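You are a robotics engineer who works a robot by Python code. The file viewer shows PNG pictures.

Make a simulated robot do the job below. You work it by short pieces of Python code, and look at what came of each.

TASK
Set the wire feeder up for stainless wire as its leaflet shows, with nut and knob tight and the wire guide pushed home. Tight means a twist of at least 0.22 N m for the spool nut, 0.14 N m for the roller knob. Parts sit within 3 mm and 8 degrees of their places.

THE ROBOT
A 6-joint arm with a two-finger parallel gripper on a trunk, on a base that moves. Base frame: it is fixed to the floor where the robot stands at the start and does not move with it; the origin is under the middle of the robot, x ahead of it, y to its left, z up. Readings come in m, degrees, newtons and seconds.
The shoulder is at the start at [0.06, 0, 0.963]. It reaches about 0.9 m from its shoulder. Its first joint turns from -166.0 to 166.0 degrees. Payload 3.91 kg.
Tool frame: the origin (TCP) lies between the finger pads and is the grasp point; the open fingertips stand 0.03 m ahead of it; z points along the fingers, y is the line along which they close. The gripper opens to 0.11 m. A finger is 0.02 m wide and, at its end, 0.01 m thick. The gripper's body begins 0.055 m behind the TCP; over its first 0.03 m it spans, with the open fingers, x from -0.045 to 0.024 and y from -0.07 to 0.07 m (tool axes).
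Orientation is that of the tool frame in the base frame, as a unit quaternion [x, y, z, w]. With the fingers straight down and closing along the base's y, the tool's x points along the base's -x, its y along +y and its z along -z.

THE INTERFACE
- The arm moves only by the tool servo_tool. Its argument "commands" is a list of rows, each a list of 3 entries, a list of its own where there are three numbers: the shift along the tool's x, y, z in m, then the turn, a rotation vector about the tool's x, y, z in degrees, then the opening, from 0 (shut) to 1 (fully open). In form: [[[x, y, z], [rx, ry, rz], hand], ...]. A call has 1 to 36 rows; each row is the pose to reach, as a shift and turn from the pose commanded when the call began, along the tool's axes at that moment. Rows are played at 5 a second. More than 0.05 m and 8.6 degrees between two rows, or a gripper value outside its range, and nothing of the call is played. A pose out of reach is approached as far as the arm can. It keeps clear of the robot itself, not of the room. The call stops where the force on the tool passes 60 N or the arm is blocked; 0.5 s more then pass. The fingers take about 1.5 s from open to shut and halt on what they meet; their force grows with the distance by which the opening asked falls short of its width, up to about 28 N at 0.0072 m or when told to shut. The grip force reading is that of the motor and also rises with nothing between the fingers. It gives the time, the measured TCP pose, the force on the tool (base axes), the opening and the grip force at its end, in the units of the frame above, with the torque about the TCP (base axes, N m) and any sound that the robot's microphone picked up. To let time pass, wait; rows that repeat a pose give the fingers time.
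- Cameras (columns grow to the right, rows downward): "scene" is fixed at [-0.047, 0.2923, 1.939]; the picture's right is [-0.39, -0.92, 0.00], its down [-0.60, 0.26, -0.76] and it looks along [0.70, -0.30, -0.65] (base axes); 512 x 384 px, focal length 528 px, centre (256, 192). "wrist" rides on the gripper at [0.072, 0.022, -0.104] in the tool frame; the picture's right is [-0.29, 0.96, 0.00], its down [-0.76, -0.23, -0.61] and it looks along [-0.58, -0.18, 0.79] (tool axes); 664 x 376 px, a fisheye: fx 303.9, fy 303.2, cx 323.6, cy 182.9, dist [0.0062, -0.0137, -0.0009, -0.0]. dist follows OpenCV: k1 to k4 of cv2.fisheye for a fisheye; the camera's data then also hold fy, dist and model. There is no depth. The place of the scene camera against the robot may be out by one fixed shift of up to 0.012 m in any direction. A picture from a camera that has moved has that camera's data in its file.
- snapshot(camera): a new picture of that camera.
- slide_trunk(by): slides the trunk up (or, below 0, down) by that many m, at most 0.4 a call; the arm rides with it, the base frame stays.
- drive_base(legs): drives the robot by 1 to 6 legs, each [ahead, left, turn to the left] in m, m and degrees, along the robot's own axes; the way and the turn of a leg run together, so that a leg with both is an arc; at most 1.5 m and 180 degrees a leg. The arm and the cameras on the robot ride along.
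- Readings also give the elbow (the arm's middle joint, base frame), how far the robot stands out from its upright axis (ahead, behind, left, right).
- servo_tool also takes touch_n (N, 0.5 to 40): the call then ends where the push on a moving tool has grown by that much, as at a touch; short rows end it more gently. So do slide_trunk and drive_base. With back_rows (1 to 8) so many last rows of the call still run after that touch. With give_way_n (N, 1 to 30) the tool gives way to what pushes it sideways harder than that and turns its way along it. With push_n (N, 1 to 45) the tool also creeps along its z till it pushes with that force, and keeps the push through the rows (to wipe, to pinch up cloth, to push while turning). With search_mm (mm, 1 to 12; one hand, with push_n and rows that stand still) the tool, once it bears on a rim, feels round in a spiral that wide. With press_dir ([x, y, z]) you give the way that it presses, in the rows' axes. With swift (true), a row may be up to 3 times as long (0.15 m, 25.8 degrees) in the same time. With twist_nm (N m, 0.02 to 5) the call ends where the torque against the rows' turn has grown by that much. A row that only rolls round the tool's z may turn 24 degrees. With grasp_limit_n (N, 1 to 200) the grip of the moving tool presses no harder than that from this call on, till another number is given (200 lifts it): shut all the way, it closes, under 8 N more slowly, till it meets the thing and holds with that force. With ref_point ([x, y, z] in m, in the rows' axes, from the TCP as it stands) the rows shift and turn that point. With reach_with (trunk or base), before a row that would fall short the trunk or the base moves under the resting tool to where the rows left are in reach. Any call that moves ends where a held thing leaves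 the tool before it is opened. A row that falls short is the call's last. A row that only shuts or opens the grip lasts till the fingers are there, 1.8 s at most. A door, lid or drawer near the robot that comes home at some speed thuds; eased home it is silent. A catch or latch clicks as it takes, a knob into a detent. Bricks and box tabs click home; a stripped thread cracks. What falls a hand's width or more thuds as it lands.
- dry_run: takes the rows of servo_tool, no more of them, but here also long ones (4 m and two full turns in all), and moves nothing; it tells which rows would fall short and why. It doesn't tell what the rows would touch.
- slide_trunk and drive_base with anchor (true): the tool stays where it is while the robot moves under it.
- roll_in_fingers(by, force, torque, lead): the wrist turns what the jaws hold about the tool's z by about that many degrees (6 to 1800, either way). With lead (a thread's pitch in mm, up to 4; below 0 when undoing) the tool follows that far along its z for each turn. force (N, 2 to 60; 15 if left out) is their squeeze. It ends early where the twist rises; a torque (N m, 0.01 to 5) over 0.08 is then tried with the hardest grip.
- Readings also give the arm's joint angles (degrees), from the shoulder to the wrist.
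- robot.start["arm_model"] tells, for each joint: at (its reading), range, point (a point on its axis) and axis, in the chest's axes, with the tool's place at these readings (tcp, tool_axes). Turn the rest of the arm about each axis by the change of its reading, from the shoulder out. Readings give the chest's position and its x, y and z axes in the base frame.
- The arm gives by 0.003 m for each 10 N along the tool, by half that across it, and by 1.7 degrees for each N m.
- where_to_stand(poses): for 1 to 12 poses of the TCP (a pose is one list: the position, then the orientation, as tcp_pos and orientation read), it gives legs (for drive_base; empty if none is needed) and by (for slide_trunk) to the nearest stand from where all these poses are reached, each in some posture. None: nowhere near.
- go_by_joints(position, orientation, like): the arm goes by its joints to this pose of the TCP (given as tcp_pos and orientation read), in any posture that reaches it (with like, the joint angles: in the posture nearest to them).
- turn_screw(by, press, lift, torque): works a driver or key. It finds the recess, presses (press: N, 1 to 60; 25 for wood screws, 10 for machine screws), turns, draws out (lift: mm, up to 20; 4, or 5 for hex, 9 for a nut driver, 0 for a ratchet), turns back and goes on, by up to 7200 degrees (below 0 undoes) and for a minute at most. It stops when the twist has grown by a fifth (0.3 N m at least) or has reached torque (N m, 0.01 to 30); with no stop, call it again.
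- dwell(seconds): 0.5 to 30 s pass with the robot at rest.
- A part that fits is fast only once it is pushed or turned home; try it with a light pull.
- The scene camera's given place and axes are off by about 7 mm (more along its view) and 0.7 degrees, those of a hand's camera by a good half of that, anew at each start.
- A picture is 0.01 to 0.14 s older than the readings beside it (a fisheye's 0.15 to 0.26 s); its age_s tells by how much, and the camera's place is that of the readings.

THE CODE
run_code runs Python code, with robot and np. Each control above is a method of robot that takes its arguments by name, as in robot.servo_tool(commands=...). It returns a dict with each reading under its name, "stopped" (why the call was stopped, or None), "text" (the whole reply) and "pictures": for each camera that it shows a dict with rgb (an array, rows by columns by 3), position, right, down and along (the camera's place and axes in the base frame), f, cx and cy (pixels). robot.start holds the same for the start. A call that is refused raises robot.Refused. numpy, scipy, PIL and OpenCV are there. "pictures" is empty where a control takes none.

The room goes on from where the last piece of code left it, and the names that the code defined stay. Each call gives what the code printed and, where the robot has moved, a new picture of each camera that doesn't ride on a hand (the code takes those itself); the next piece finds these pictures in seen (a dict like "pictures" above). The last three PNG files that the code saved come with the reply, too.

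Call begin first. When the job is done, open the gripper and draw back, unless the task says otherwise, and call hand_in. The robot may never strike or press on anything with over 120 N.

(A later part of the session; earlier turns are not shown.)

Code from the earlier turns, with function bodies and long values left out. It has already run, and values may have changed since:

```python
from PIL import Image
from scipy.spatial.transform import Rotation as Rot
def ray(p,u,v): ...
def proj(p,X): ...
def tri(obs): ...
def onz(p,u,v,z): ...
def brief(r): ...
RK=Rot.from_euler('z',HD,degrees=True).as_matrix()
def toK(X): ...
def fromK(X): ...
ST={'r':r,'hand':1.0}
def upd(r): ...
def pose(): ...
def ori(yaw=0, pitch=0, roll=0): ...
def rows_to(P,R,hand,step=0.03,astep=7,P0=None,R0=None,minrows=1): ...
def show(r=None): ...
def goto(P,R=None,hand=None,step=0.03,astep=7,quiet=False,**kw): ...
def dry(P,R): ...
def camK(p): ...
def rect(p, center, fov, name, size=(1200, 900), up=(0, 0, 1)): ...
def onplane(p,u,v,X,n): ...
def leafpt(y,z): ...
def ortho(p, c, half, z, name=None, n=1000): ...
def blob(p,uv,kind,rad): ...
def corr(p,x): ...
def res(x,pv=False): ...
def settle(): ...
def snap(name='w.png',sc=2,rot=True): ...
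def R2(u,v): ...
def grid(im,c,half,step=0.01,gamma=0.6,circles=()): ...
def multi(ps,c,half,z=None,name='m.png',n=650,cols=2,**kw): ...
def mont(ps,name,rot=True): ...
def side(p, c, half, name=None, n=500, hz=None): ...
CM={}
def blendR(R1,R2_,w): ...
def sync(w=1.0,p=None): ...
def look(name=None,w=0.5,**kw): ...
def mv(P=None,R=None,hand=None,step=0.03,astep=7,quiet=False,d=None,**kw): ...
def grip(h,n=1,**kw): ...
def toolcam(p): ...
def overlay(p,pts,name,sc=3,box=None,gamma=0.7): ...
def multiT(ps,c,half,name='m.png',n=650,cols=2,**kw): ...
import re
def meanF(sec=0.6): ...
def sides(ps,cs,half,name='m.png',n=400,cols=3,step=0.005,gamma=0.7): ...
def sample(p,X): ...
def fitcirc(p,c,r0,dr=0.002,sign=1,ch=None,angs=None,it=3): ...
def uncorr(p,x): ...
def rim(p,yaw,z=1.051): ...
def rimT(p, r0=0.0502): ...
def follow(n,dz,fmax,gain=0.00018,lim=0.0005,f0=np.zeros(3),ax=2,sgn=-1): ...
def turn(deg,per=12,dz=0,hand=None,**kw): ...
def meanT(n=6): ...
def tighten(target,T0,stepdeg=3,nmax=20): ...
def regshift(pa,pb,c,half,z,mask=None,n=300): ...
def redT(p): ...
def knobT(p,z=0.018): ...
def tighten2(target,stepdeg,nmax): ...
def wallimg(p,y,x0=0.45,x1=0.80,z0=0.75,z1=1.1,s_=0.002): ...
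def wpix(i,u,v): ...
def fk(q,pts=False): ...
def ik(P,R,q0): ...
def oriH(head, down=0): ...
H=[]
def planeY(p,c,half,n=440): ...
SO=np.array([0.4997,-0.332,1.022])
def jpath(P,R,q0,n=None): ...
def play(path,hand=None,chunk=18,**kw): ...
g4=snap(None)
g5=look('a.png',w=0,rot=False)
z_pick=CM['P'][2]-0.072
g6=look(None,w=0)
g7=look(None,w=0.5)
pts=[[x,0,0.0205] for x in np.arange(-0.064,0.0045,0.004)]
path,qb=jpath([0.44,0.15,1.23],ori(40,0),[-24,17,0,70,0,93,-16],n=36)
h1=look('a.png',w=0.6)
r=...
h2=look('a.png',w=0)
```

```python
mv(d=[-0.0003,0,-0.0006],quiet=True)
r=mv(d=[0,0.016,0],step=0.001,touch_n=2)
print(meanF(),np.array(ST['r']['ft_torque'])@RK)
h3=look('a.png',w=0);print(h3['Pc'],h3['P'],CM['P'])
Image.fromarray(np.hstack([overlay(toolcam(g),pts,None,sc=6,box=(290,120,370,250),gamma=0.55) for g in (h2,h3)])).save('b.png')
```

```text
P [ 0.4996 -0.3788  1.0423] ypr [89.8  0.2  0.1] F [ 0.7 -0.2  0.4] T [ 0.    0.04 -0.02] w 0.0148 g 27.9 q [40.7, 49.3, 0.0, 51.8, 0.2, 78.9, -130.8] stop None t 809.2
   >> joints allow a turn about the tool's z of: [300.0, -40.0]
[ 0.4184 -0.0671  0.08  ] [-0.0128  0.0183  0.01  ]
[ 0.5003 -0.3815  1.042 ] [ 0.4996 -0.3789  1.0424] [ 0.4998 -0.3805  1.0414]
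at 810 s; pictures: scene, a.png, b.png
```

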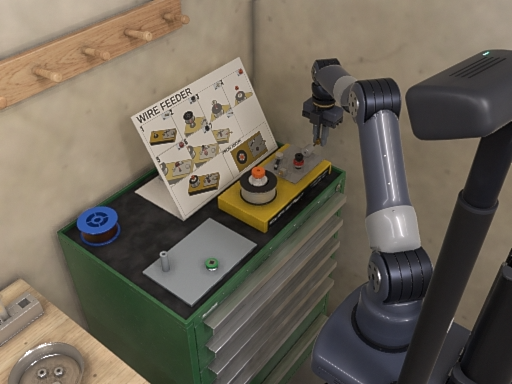

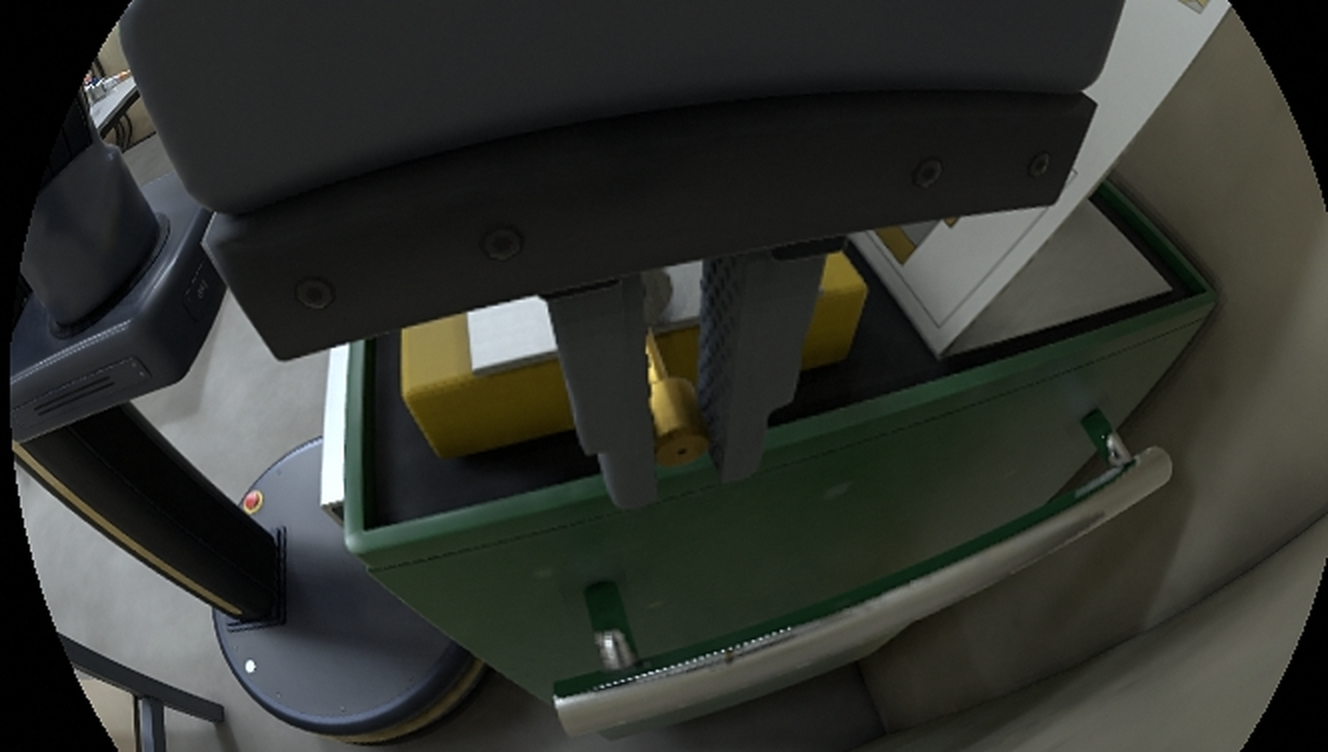

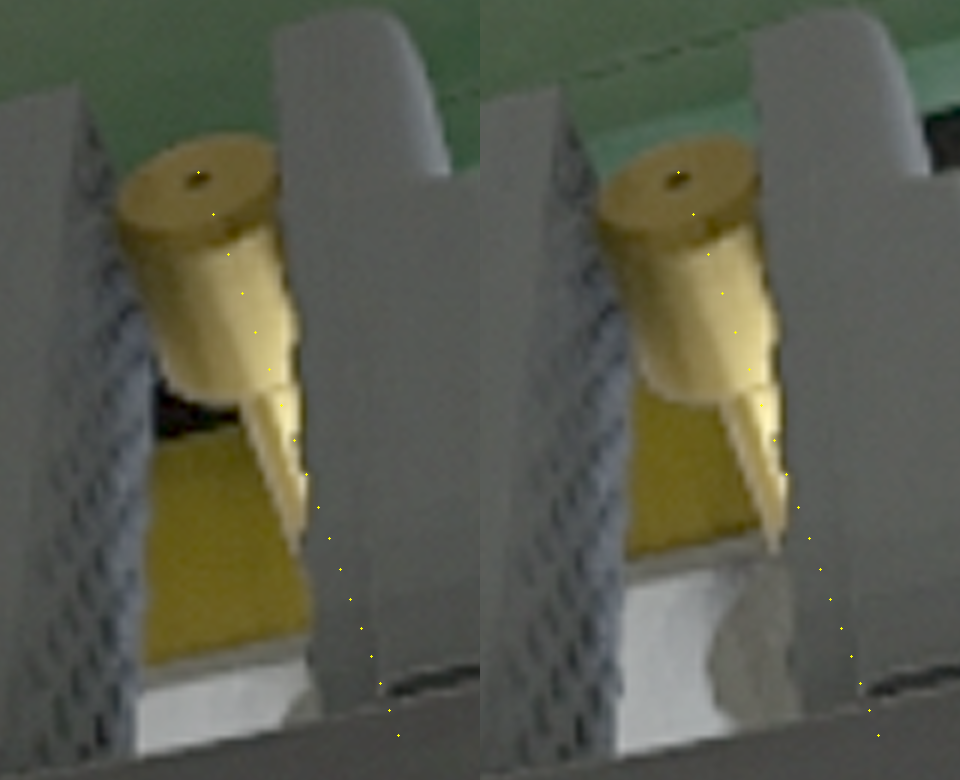

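```python
r=mv(d=[0,0.04,0],step=0.0012,touch_n=3)
print(meanF(),np.array(ST['r']['ft_torque'])@RK)
h4=look('a.png',w=0);print(h4['Pc'],h4['P'],CM['P'])
```

```text
P [ 0.4981 -0.3433  1.0418] ypr [89.8  0.3  0. ] F [ 2.2  1.2 -0.1] T [ 0.05 -0.01 -0.02] w 0.0148 g 28.3 q [38.1, 45.5, 0.0, 58.4, 0.2, 76.1, -128.1] stop stopped in row 32: the force on the tool changed by as much as was asked; the commanded pose now lies on the row's line, as far along as the tool got t 817.2
   >> joints allow a turn about the tool's z of: [300.0, -40.0] | stopped in row 32: the force on the tool changed by as much as was asked; the commanded pose now lies on the row's line, as far along as the tool got
[ 1.7398  0.6736 -0.01  ] [ 0.0088 -0.0048  0.    ]
[ 0.5013 -0.3449  1.0426] [ 0.4981 -0.3435  1.0418] [ 0.4981 -0.3433  1.0418]
at 818 s; pictures: scene, a.png
```

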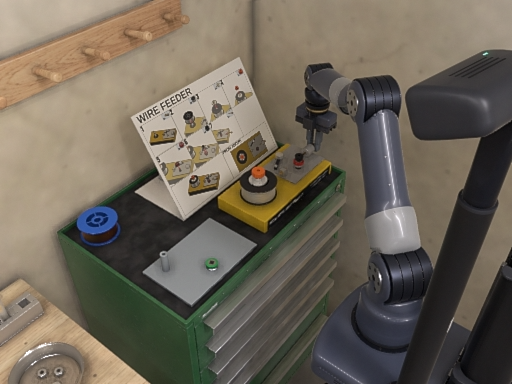

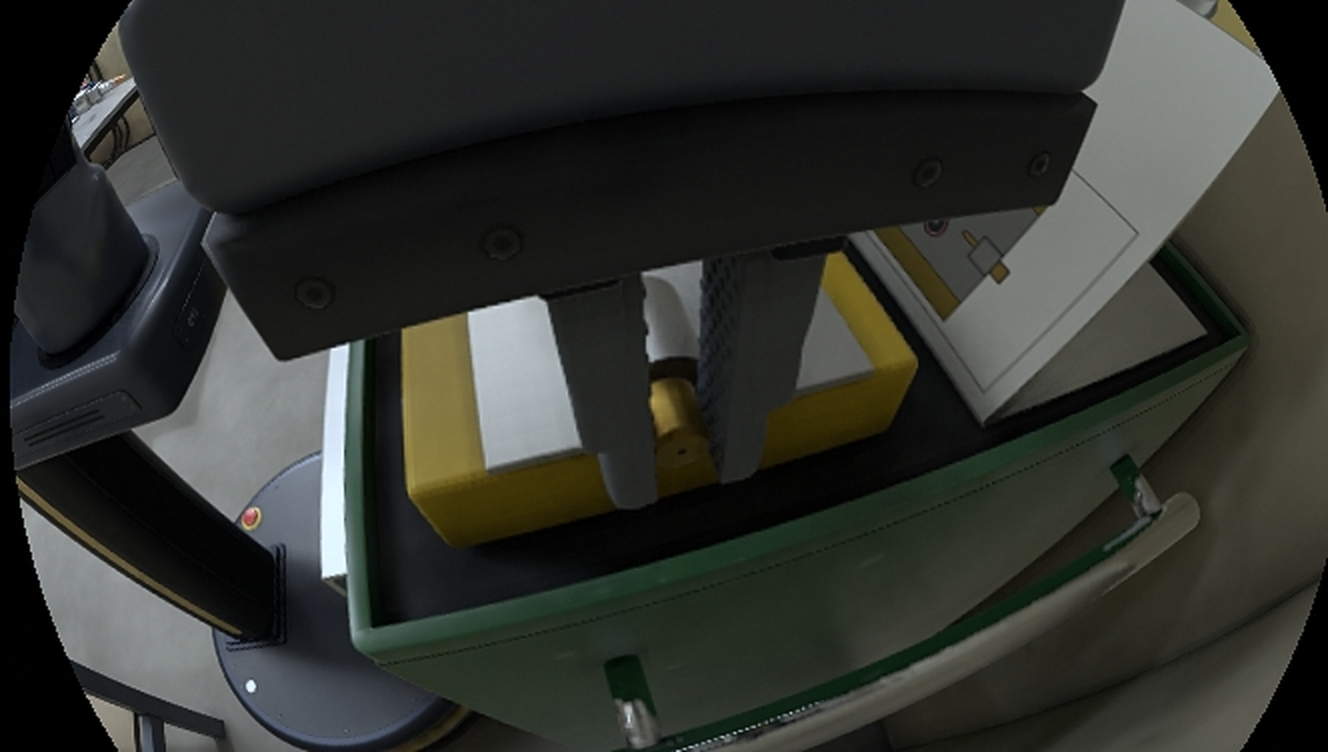

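```python
f=meanF()
for i in range(10):
    dd=np.clip(f*0.0001,-0.0003,0.0003)*(np.abs(f)>0.7);dd[1]=0.0005
    r=mv(d=dd,quiet=True);ex=[l for l in r['text'].split('\n') if re.search('sound|click|crack|thud|hear',l)]
    f=meanF();ex+=[l for l in ST['r']['text'].split('\n') if re.search('sound|click|crack|thud|hear',l)]
    print(pose()[0],CM['P'],np.round(f,1),np.round(np.array(ST['r']['ft_torque'])@RK,2),ex)
    if f[1]<-12: break
h5=look('a.png',w=0);print(h5['Pc'])
Image.fromarray(np.hstack([overlay(toolcam(g),pts,None,sc=6,box=(290,120,370,250),gamma=0.55) for g in (h3,h4,h5)])).save('b.png')
```

```text
[ 0.4983 -0.3433  1.0415] [ 0.4982 -0.3428  1.0418] [ 0.8 -0.5  1.3] [ 0.   -0.04 -0.01] []
[ 0.4981 -0.3431  1.0428] [ 0.4983 -0.3423  1.0419] [-0.6 -0.3 -0.2] [-0.01  0.02  0.01] []
[ 0.4991 -0.3424  1.0424] [ 0.4983 -0.3418  1.0419] [ 0.5 -1.9 -0.8] [-0.03  0.03  0.01] []
[ 0.4993 -0.3424  1.0421] [ 0.4983 -0.3413  1.0418] [ 0.1 -1.9  1.1] [ 0.01  0.02 -0.01] []
[ 0.4993 -0.3424  1.0421] [ 0.4983 -0.3408  1.042 ] [ 0.3 -1.7  0.8] [-0.   -0.02  0.02] []
[ 0.4994 -0.3423  1.0421] [ 0.4983 -0.3403  1.042 ] [-0.  -4.8  2. ] [-0.06  0.03  0.07] []
[ 0.4994 -0.3423  1.0421] [ 0.4983 -0.3398  1.0422] [-0.3 -5.1  0.4] [-0.09 -0.01  0.05] []
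[ 0.4993 -0.3423  1.0422] [ 0.4983 -0.3393  1.0422] [ 0.9 -6.7  0.3] [-0.1  -0.    0.05] []
[ 0.4993 -0.3423  1.0422] [ 0.4984 -0.3388  1.0422] [ 0.8 -6.9  0.3] [-0.08 -0.02  0.03] []
[ 0.4993 -0.3422  1.0423] [ 0.4985 -0.3383  1.0422] [-0.4 -8.1  0.2] [-0.1   0.02  0.03] []
[ 0.5002 -0.3446  1.0412]
at 829 s; pictures: scene, a.png, b.png
```

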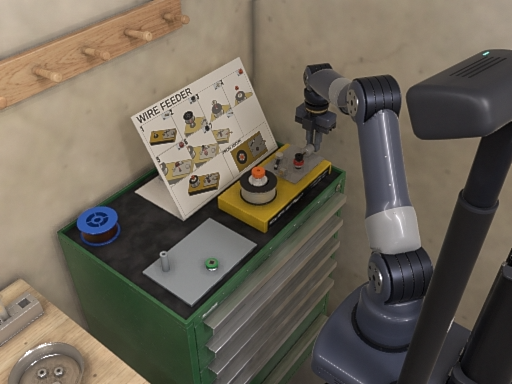

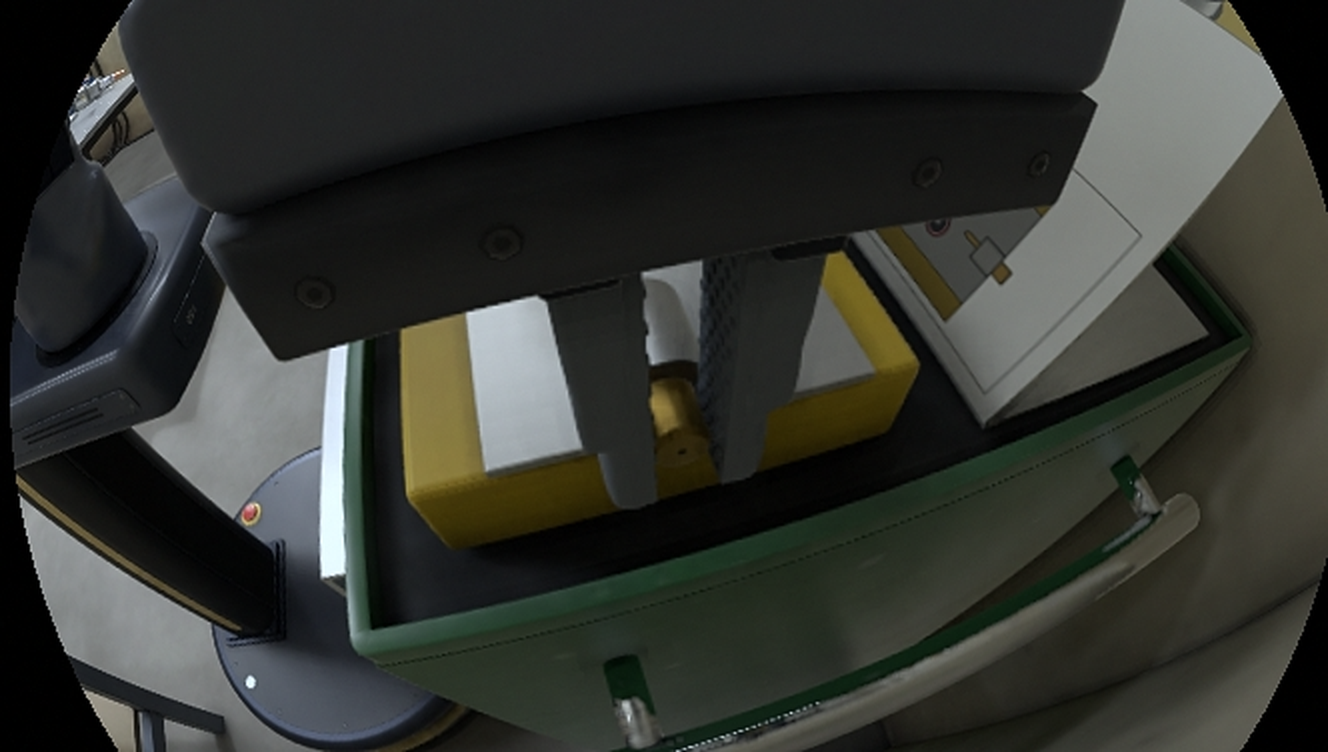

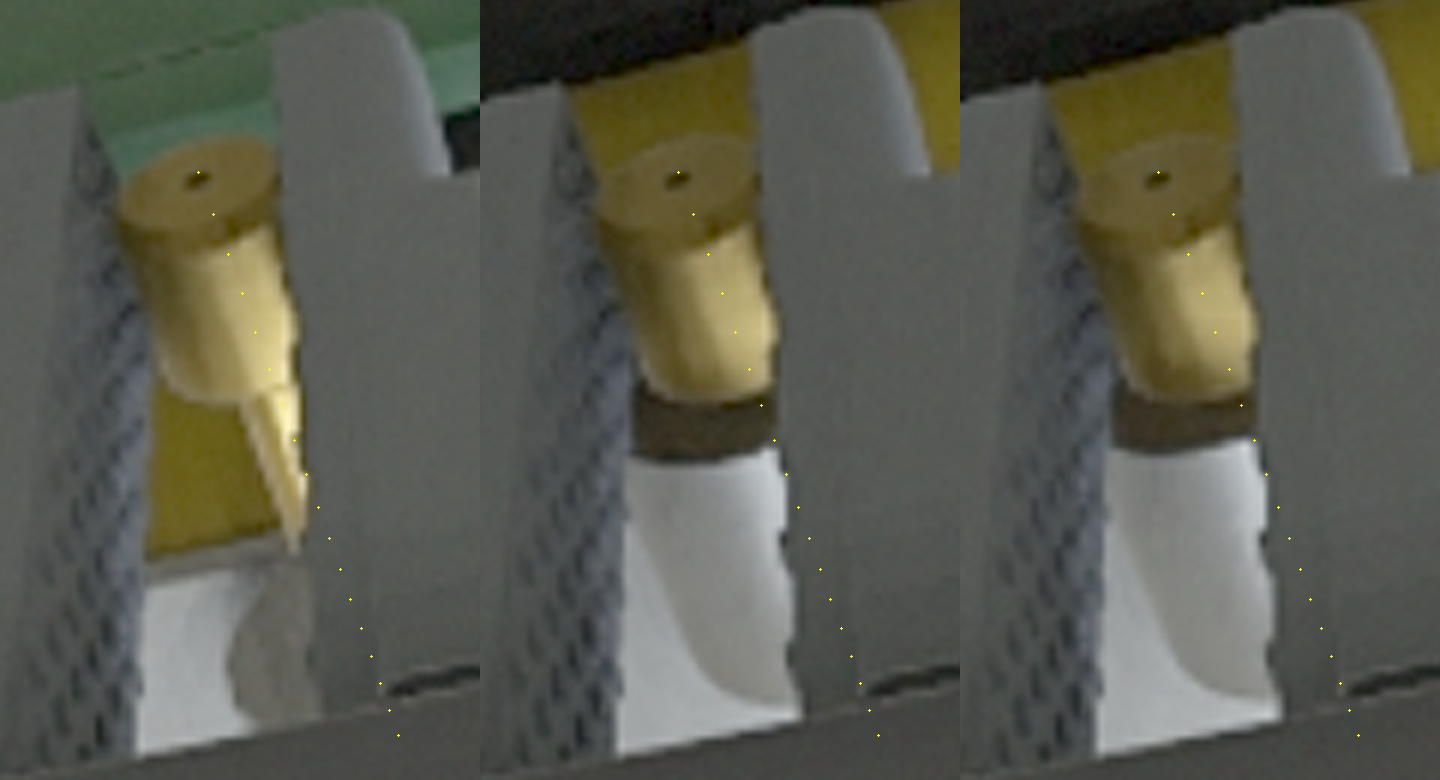

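```python
def snd(r): return [l for l in r['text'].split('\n') if re.search('sound|click|crack|thud|hear',l)]
for i in range(8):
    r=mv(d=[0,0.0007,0],quiet=True);ex=snd(r)
    f=meanF();ex+=snd(ST['r'])
    print(pose()[0],CM['P'],np.round(f,1),np.round(np.array(ST['r']['ft_torque'])@RK,2),ex)
    if f[1]<-15: break
h6=look('a.png',w=0);print(h6['Pc'])
Image.fromarray(np.hstack([overlay(toolcam(g),pts,None,sc=6,box=(290,120,370,250),gamma=0.55) for g in (h4,h5,h6)])).save('b.png')
```

```text
[ 0.4993 -0.3422  1.0423] [ 0.4985 -0.3376  1.0422] [ 0.8 -9.8  0.1] [-0.09 -0.03  0.01] []
[ 0.4994 -0.3421  1.0423] [ 0.4985 -0.3369  1.0422] [ -0.9 -11.3  -0.3] [-0.16  0.01  0.04] []
[ 0.4994 -0.342   1.0423] [ 0.4985 -0.3362  1.0422] [  0.4 -13.7  -0.3] [-0.21 -0.    0.06] []
[ 0.4989 -0.3423  1.0425] [ 0.4985 -0.3355  1.0422] [ -1.1 -15.3  -0.7] [-0.28  0.04  0.04] []
[ 0.501  -0.3436  1.0429]
at 833 s; pictures: scene, a.png, b.png
```

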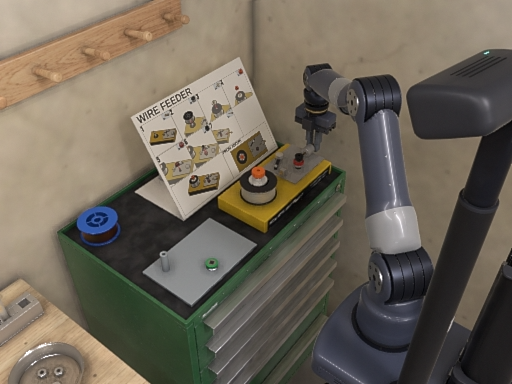

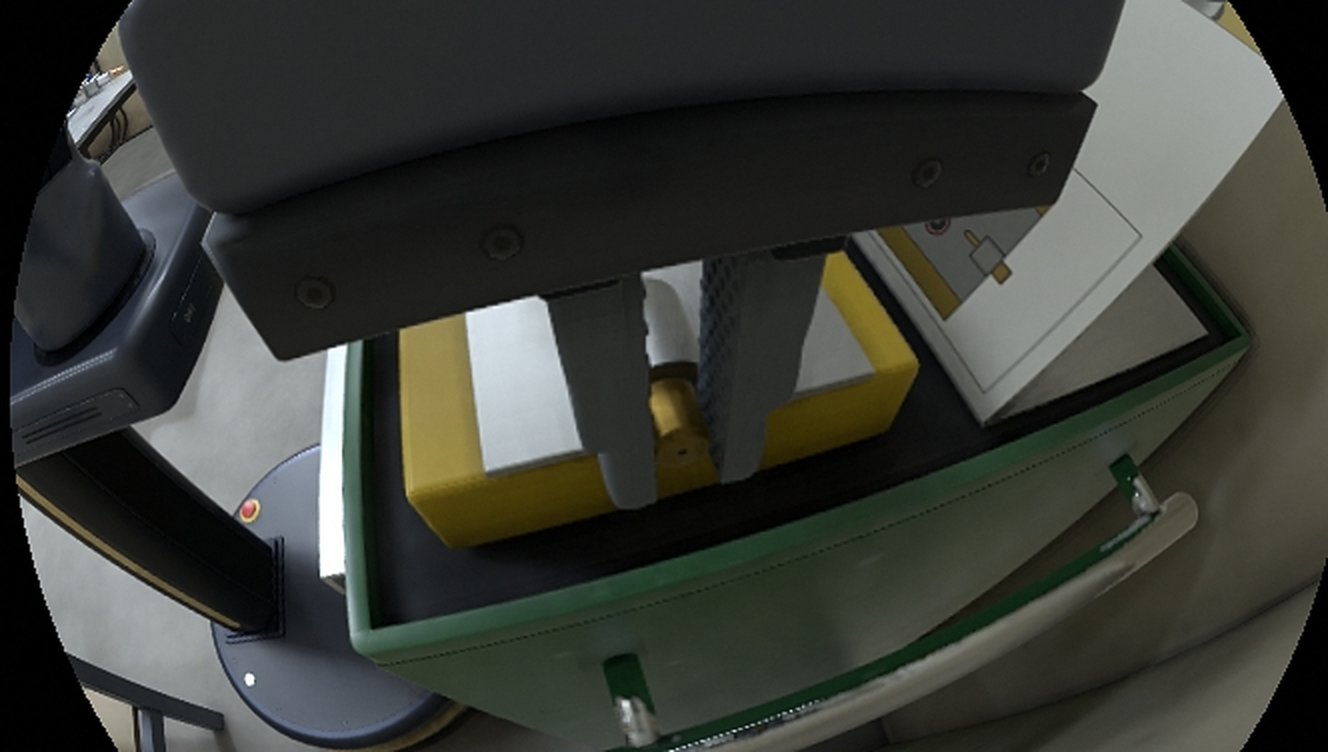

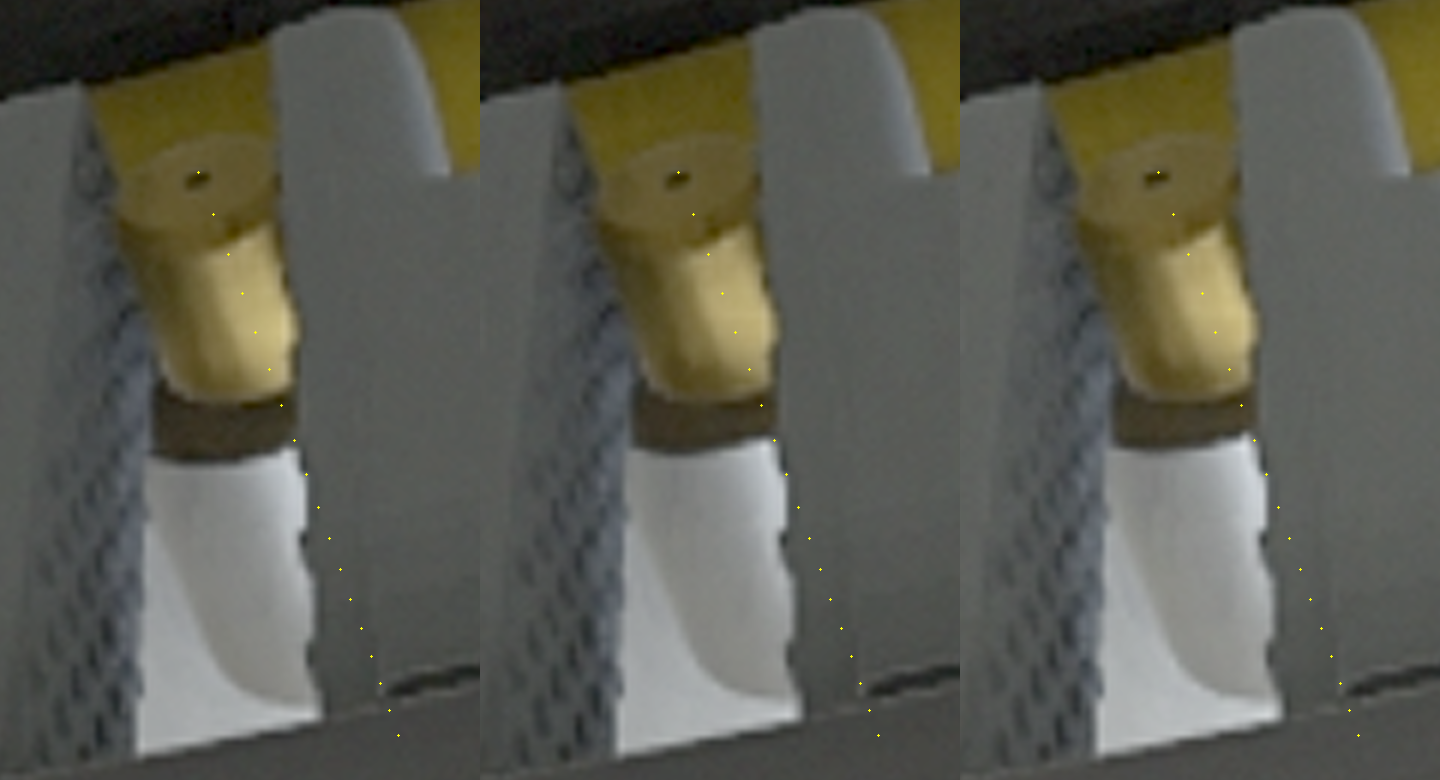

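```python
mv(d=[0,-0.005,0],step=0.001,quiet=True);print(meanF(),pose()[0])
for i in range(6):
    r=mv(d=[0,-0.0006,0],quiet=True);f=meanF();print(pose()[0],CM['P'],np.round(f,1),snd(r))
    if f[1]>2: break
for i in range(14):
    r=mv(d=[0,0.001,0],quiet=True);f=meanF();print(pose()[0],CM['P'],np.round(f,1),snd(r))
    if f[1]<-12: break
```

```text
[-0.3522 -4.7092  0.33  ] [ 0.499  -0.3426  1.0424]
[ 0.499  -0.3426  1.0424] [ 0.4985 -0.3411  1.0422] [-0.2 -2.1 -0.6] []
[ 0.4991 -0.3426  1.0425] [ 0.4985 -0.3417  1.0422] [-0.3 -1.2 -0.8] []
[ 0.4982 -0.3428  1.042 ] [ 0.4985 -0.3423  1.0422] [ 0.1  0.1 -0.6] []
[ 0.4982 -0.3428  1.042 ] [ 0.4985 -0.3429  1.0422] [-0.2 -0.3 -0.1] []
[ 0.4982 -0.3428  1.042 ] [ 0.4985 -0.3435  1.0422] [ 0.3  0.1 -0.1] []
[ 0.4998 -0.3457  1.0424] [ 0.4985 -0.3441  1.0422] [ 0.3  0.2 -0.4] []
[ 0.499  -0.3432  1.0426] [ 0.4985 -0.3431  1.0422] [ 0.3  0.2 -0.1] []
[ 0.4981 -0.3425  1.0427] [ 0.4985 -0.3421  1.0422] [-0.2  0.6 -0.3] []
[ 0.4983 -0.3423  1.0428] [ 0.4985 -0.3411  1.0422] [-0.2 -0.3 -0. ] []
[ 0.4981 -0.3422  1.0424] [ 0.4985 -0.3401  1.0422] [-0.2 -3.9 -0.3] []
[ 0.498  -0.3421  1.0424] [ 0.4985 -0.3391  1.0422] [ 0.4 -6.  -0.8] []
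[ 0.4981 -0.3421  1.0424] [ 0.4985 -0.3381  1.0422] [-0.7 -7.3 -0.6] []
[ 0.4981 -0.3421  1.0424] [ 0.4985 -0.3371  1.0422] [ 0.2 -9.  -1.2] []
[ 0.4981 -0.3421  1.0425] [ 0.4985 -0.3361  1.0422] [ -0.1 -12.8  -1.1] []
at 849 s; pictures: scene
```

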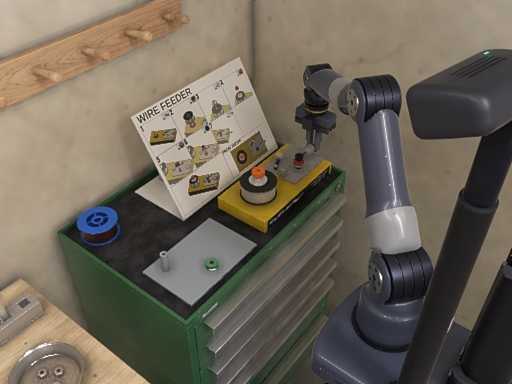

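```python
mv(d=[0,-0.004,0],step=0.001,quiet=True);print(meanF(),pose()[0])
grip(0.3)
h7=look(None,w=0)
mv(d=[0,0,0.035],step=0.006,quiet=True);look(None,w=1)
mv([0.4997,-0.262,1.095],ori(90,0),hand=1.0,step=0.015,quiet=True);v1=look(None,w=0.5)
mv([0.4997,-0.275,1.085],ori(90,0),step=0.015,quiet=True);v2=look('a.png',w=0.5)
mv([0.49,-0.31,1.10],ori(0,0),step=0.015,quiet=True)
mv([0.485,-0.354,1.075],ori(0,0),step=0.015,quiet=True);v3=look('b.png',w=0.5)
multi([v2,v3],np.array([0.4997,-0.32,1.022]),0.045,n=660,step=0.005,name='c.png',gamma=0.8)
```

```text
[-0.9656 -4.1616 -0.92  ] [ 0.4981 -0.3422  1.0424]
P [ 0.498  -0.3411  1.0418] ypr [90.   0.1 -0.5] F [-0.5  0.1 -0.3] T [ 0.    0.   -0.02] w 0.0323 g 0.1 q [37.8, 45.1, 0.0, 59.1, 0.2, 75.4, -127.9] stop None t 851.1
   >> mean force: [0.25, -1.22, -0.22] | joints allow a turn about the tool's z of: [300.0, -40.0]
at 863 s; pictures: scene, a.png, b.png, c.png
```

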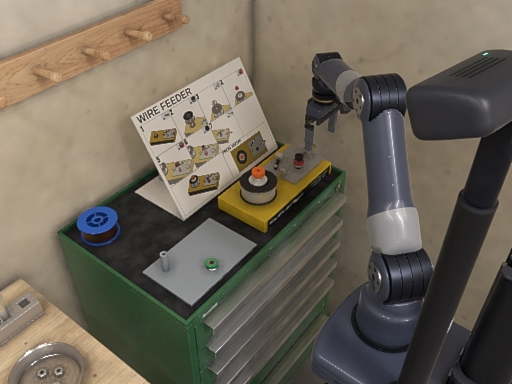

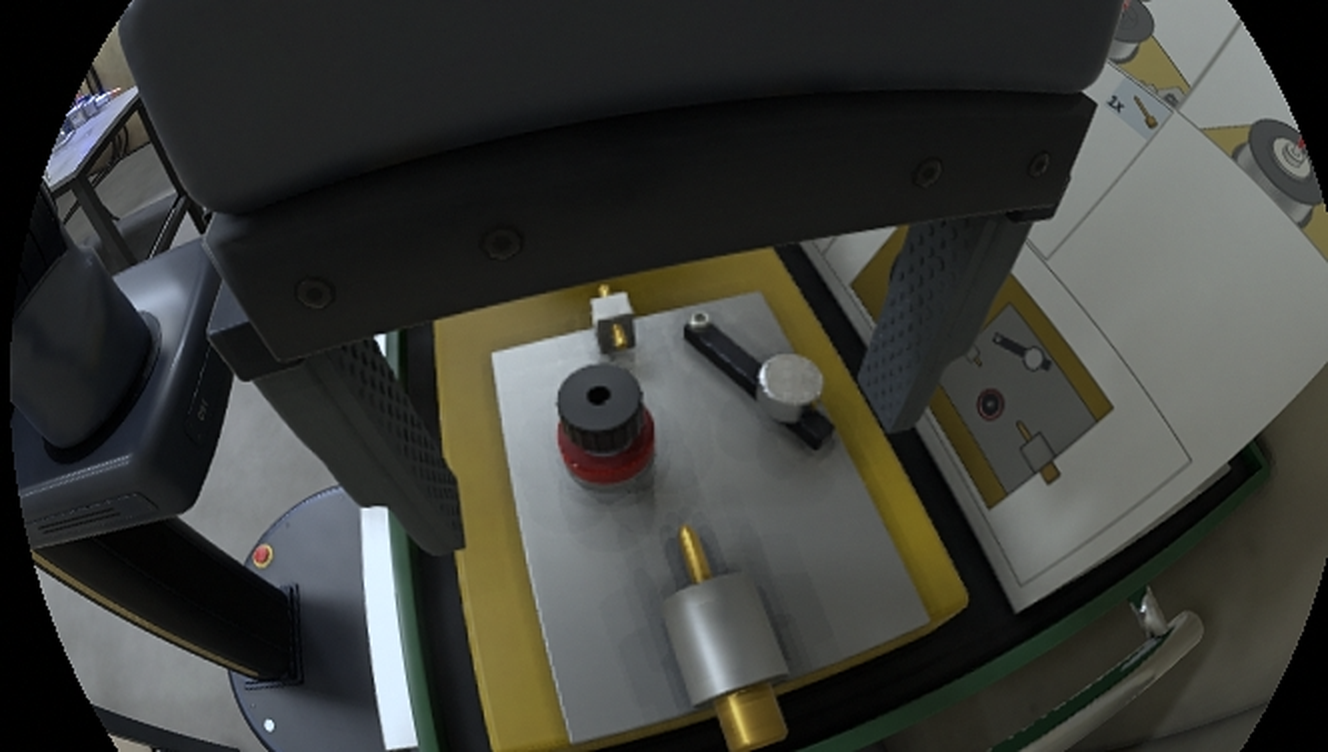

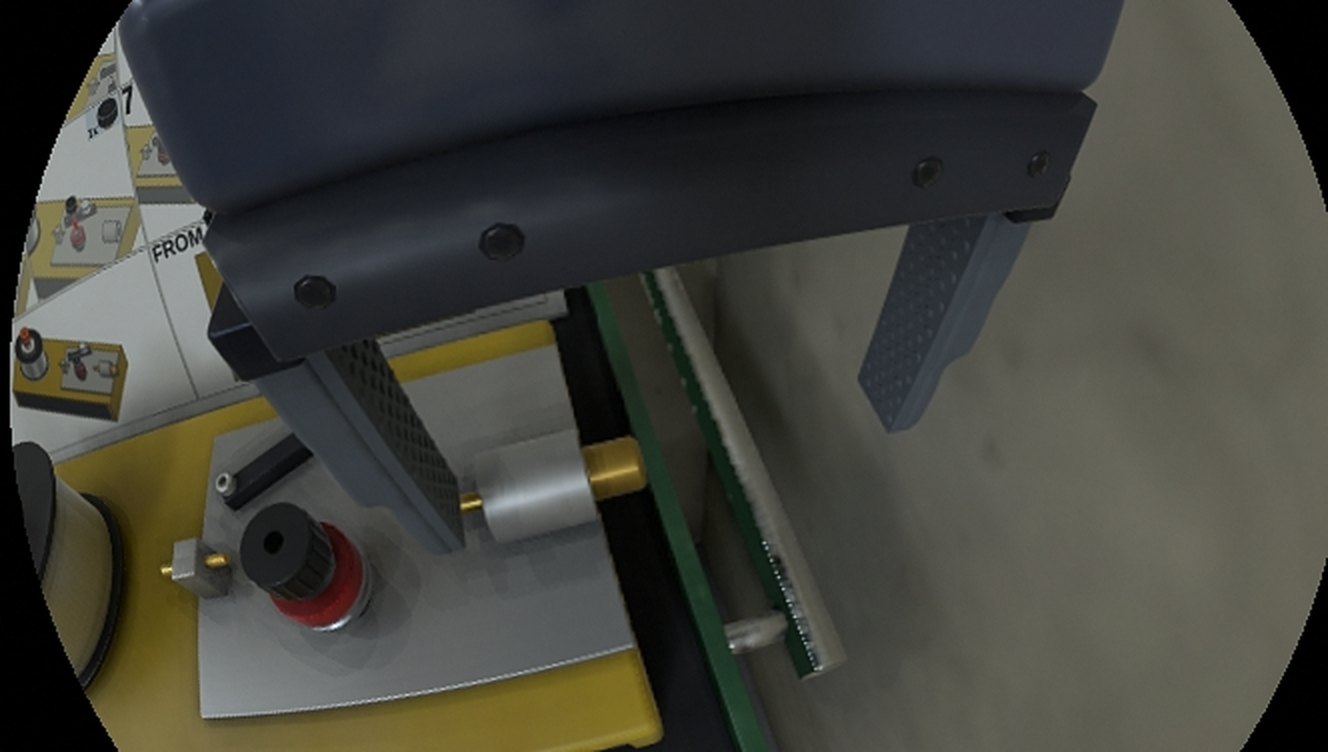

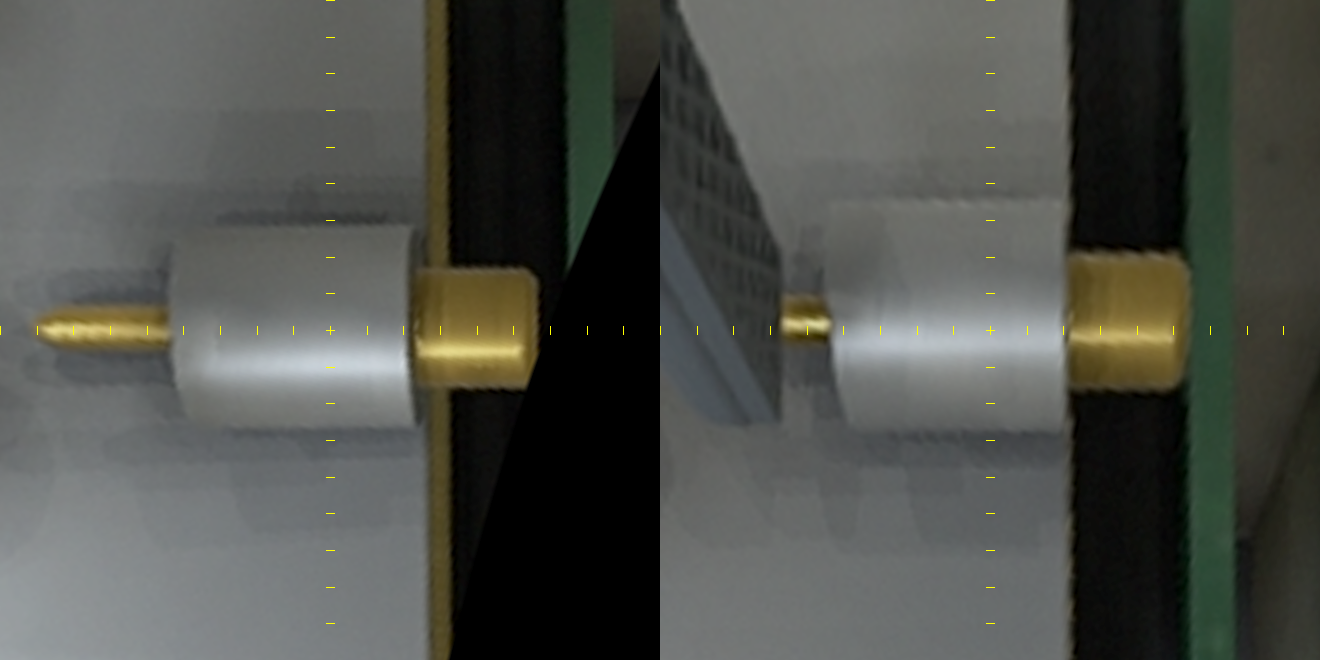

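```python
mv([0.49,-0.33,1.10],ori(0,0),hand=0.3,step=0.015,quiet=True)
mv([0.4995,-0.34,1.10],ori(90,0),step=0.015,quiet=True)
grip(0.0,grasp_limit_n=20)
mv([0.4995,-0.365,1.085],ori(90,0),step=0.01,quiet=True);look(None,w=0.7)
mv([0.4995,-0.365,1.043],ori(90,0),step=0.004,touch_n=3)
r=mv(d=[0,0.012,0],step=0.001,touch_n=3)
f=meanF();print(f)
for i in range(16):
    r=mv(d=[0,0.001,0],quiet=True);ex=snd(r);f=meanF();print(pose()[0],CM['P'],np.round(f,1),ex+snd(ST['r']))
    if f[1]<-25: break
h8=look('a.png',w=0)
mv(d=[0,-0.004,0],step=0.001,quiet=True)
mv([0.4995,-0.364,1.043],step=0.002);print(meanF())
```

```text
P [ 0.4991 -0.339   1.1007] ypr [90.3 -0.1  0.2] F [-0.1  0.9 -0.3] T [ 0.03 -0.01  0.02] w 0.0 g 6.9 q [37.5, 42.6, 0.0, 53.4, -0.2, 84.1, -127.9] stop None t 867.8
   >> mean force: [-0.23, 0.12, -0.12] | joints allow a turn about the tool's z of: [300.0, -40.0]
P [ 0.4986 -0.3631  1.0435] ypr [89.8 -0.1  0.1] F [-0.3 -1.1 -0.2] T [-0.02  0.02 -0.01] w 0.0 g 7.0 q [39.5, 47.6, 0.0, 54.6, -0.2, 77.9, -129.3] stop None t 872.3
   >> joints allow a turn about the tool's z of: [300.0, -40.0]
P [ 0.498  -0.3558  1.0433] ypr [89.8 -0.1  0.1] F [-0.1 -0.8 -0.7] T [-0.04  0.03  0.  ] w 0.0 g 7.1 q [38.9, 46.7, 0.0, 56.0, -0.2, 77.3, -128.7] stop stopped in row 11: the force on the tool changed by as much as was asked; the commanded pose now lies on the row's line, as far along as the tool got t 875.1
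   >> joints allow a turn about the tool's z of: [300.0, -40.0] | stopped in row 11: the force on the tool changed by as much as was asked; the commanded pose now lies on the row's line, as far along as the tool got
[-0.1032 -1.6836 -0.24  ]
[ 0.4978 -0.3557  1.0431] [ 0.498  -0.3548  1.0433] [ 0.4 -2.7  1. ] []
[ 0.4977 -0.3557  1.0432] [ 0.498  -0.3538  1.0433] [ 0.4 -5.3 -0.6] []
[ 0.4978 -0.3556  1.0432] [ 0.498  -0.3528  1.0433] [-0.3 -8.  -0.9] []
[ 0.4977 -0.3556  1.0432] [ 0.498  -0.3518  1.0433] [ 1.6 -9.7  1. ] []
[ 0.4976 -0.3555  1.0432] [ 0.498  -0.3508  1.0433] [  1.1 -12.8   0.6] []
[ 0.4985 -0.3557  1.0436] [ 0.498  -0.3498  1.0433] [  1.3 -16.8   0.3] []
[ 0.4986 -0.3556  1.0436] [ 0.498  -0.3488  1.0433] [  0.8 -17.1  -0. ] []
[ 0.4985 -0.3556  1.0437] [ 0.498  -0.3478  1.0433] [  0.6 -19.4  -0.3] []
[ 0.4985 -0.3555  1.0437] [ 0.498  -0.3468  1.0433] [  1.9 -22.2  -1.1] []
[ 0.4985 -0.3555  1.0437] [ 0.498  -0.3458  1.0433] [  0.3 -23.9  -1. ] []
[ 0.4985 -0.3554  1.0438] [ 0.498  -0.3448  1.0433] [  0.  -27.2  -1.1] []
P [ 0.5006 -0.3637  1.0434] ypr [89.8  0.1 -0.2] F [ 0.4 -0.3  0.7] T [ 0.01 -0.04  0.02] w 0.0 g 7.7 q [39.6, 47.8, 0.0, 54.3, 0.2, 77.8, -129.5] stop None t 890.2
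   >> joints allow a turn about the tool's z of: [300.0, -40.0]
[ 0.0915  0.0642 -0.13  ]
at 891 s; pictures: scene, a.png
```

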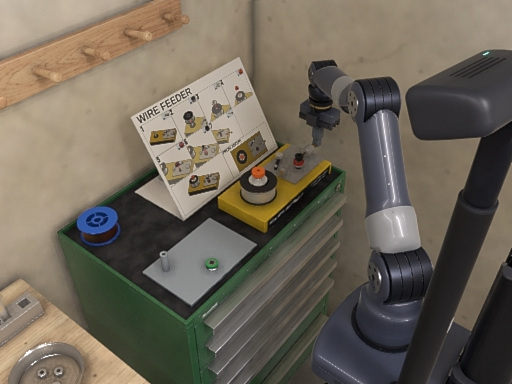

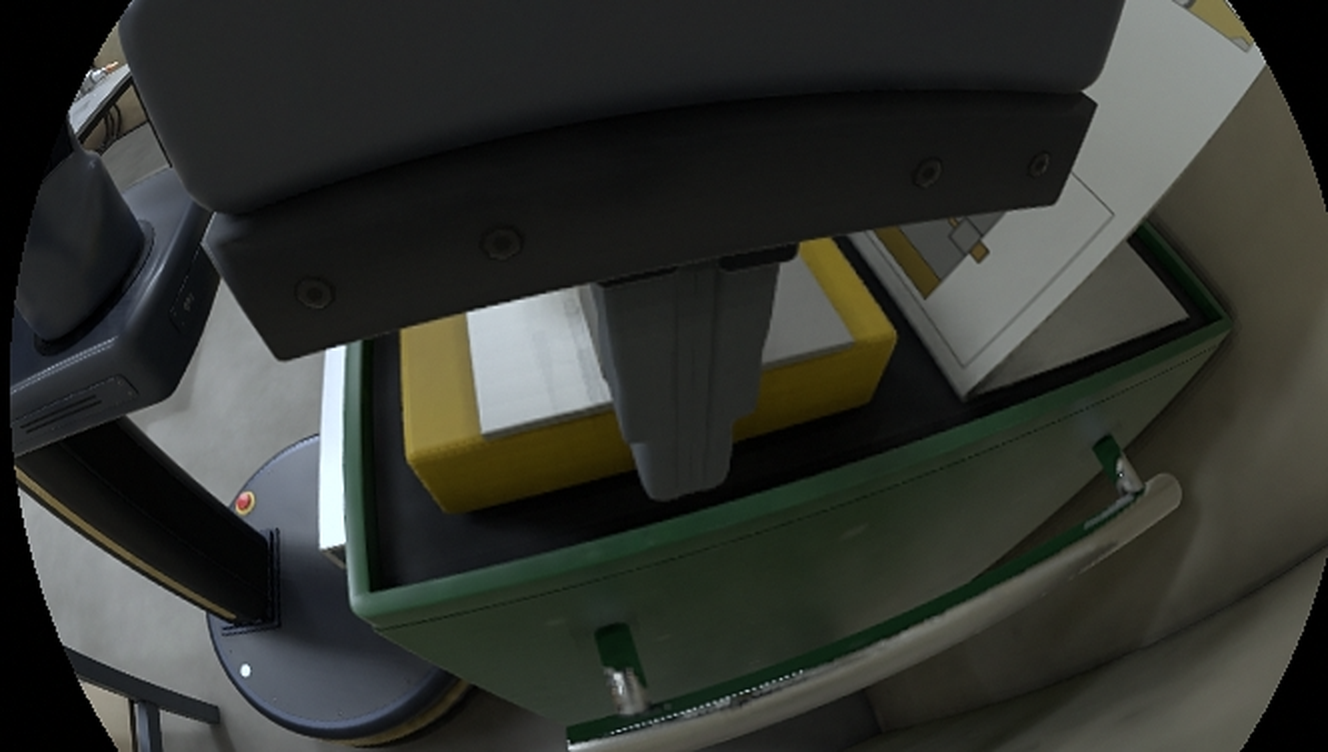

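```python
mv(d=[0,0,0.07],step=0.015,quiet=True);look(None,w=0.8)
mv([0.4843,-0.2458,1.11],ori(88.5,0),hand=0.36,step=0.02,quiet=True)
mv([0.4843,-0.2458,1.0685],step=0.006,touch_n=3,quiet=True)
p=look(None,w=0);c,r_,e=knobT(p,0.0178);print(c,r_,e,p['Pc'],p['P'])
dK=CM['R']@np.array([c[0],c[1],0]);mv(d=[dK[0],dK[1],0],quiet=True)
r=grip(0.0,grasp_limit_n=200)
for i in range(12):
    r=upd(robot.servo_tool(commands=[[[0,0,0],[0,0,0.5],0.0]]));CM['R']=CM['R']@Rot.from_rotvec([0,0,0.5],degrees=True).as_matrix()
    rs=[r]+[upd(robot.servo_tool(commands=[[[0,0,0],[0,0,0],0.0]])) for k in range(2)]
    t=[x['ft_torque'][2] for x in rs]
    print(r['joint angles'][-1],t,r['width'],sum([snd(x) for x in rs],[]))
    if np.mean(t)>0.18: break
grip(0.4)
mv(d=[0,0,0.05],step=0.01,quiet=True)
```

```text
[ 0.0001 -0.0008  0.0178] 0.01189308641898329 8.040849806230203e-05 [ 0.484  -0.2472  1.0674] [ 0.4837 -0.2447  1.0689]
P [ 0.4848 -0.2448  1.068 ] ypr [88.8 -0.   0. ] F [-0.8 -0.4 -0.4] T [ 0.02 -0.02  0.03] w 0.0225 g 28.3 q [29.9, 33.8, 0.0, 73.2, 0.0, 72.9, -118.7] stop None t 898.1
   >> mean force: [-0.84, -0.11, -0.03] | joints allow a turn about the tool's z of: [290.0, -50.0]
-118.7 [0.33, 0.22, 0.22] 0.0224 []
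P [ 0.4837 -0.2447  1.0666] ypr [88.2  0.1 -0.1] F [1.1 0.3 0. ] T [-0.03  0.01 -0.01] w 0.0442 g 0.0 q [30.0, 33.9, 0.0, 73.2, 0.0, 72.8, -118.3] stop None t 899.8
   >> mean force: [-0.11, 0.51, 0.5] | joints allow a turn about the tool's z of: [290.0, -50.0]
at 901 s; pictures: scene
```

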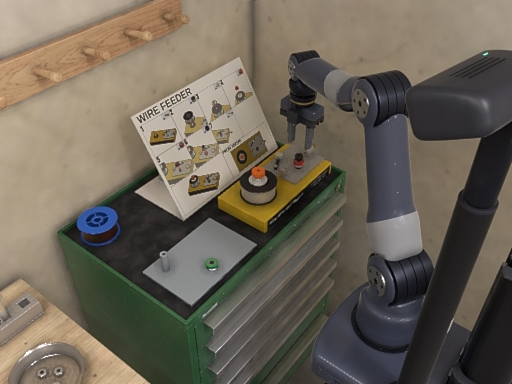

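```python
mv([0.485,-0.354,1.12],ori(0,0),hand=1.0,step=0.02,quiet=True)
mv([0.485,-0.354,1.078],step=0.015,quiet=True);v4=look(None,w=0.5)
multi([v3,v4],np.array([0.4997,-0.325,1.022]),0.03,n=500,step=0.005,name='c.png',gamma=0.8)
mv([0.47,-0.33,1.15],step=0.02,quiet=True)
mv([0.45,-0.18,1.18],ori(0,10),quiet=True);v5=look(None,w=0.5)
rect(v5,[0.50,-0.19,1.03],95,'a.png',(1400,800))
mv([0.36,-0.10,1.25],ori(0,10));look(None)
Image.fromarray(robot.snapshot(camera='scene')['pictures']['scene']['rgb']).crop((40,40,360,330)).resize((1120,1015),Image.LANCZOS).save('s.png')
```

```text
P [ 0.3598 -0.0985  1.2503] ypr [-0.2  9.9 -0. ] F [-0.7 -0.1 -0.9] T [ 0.01  0.02 -0.01] w 0.1093 g 0.1 q [20.5, -3.8, 0.0, 87.2, 3.5, 87.3, -20.4] stop None t 911.4
   >> joints allow a turn about the tool's z of: [190.0, -150.0]
at 912 s; pictures: scene, c.png, a.png, s.png
```

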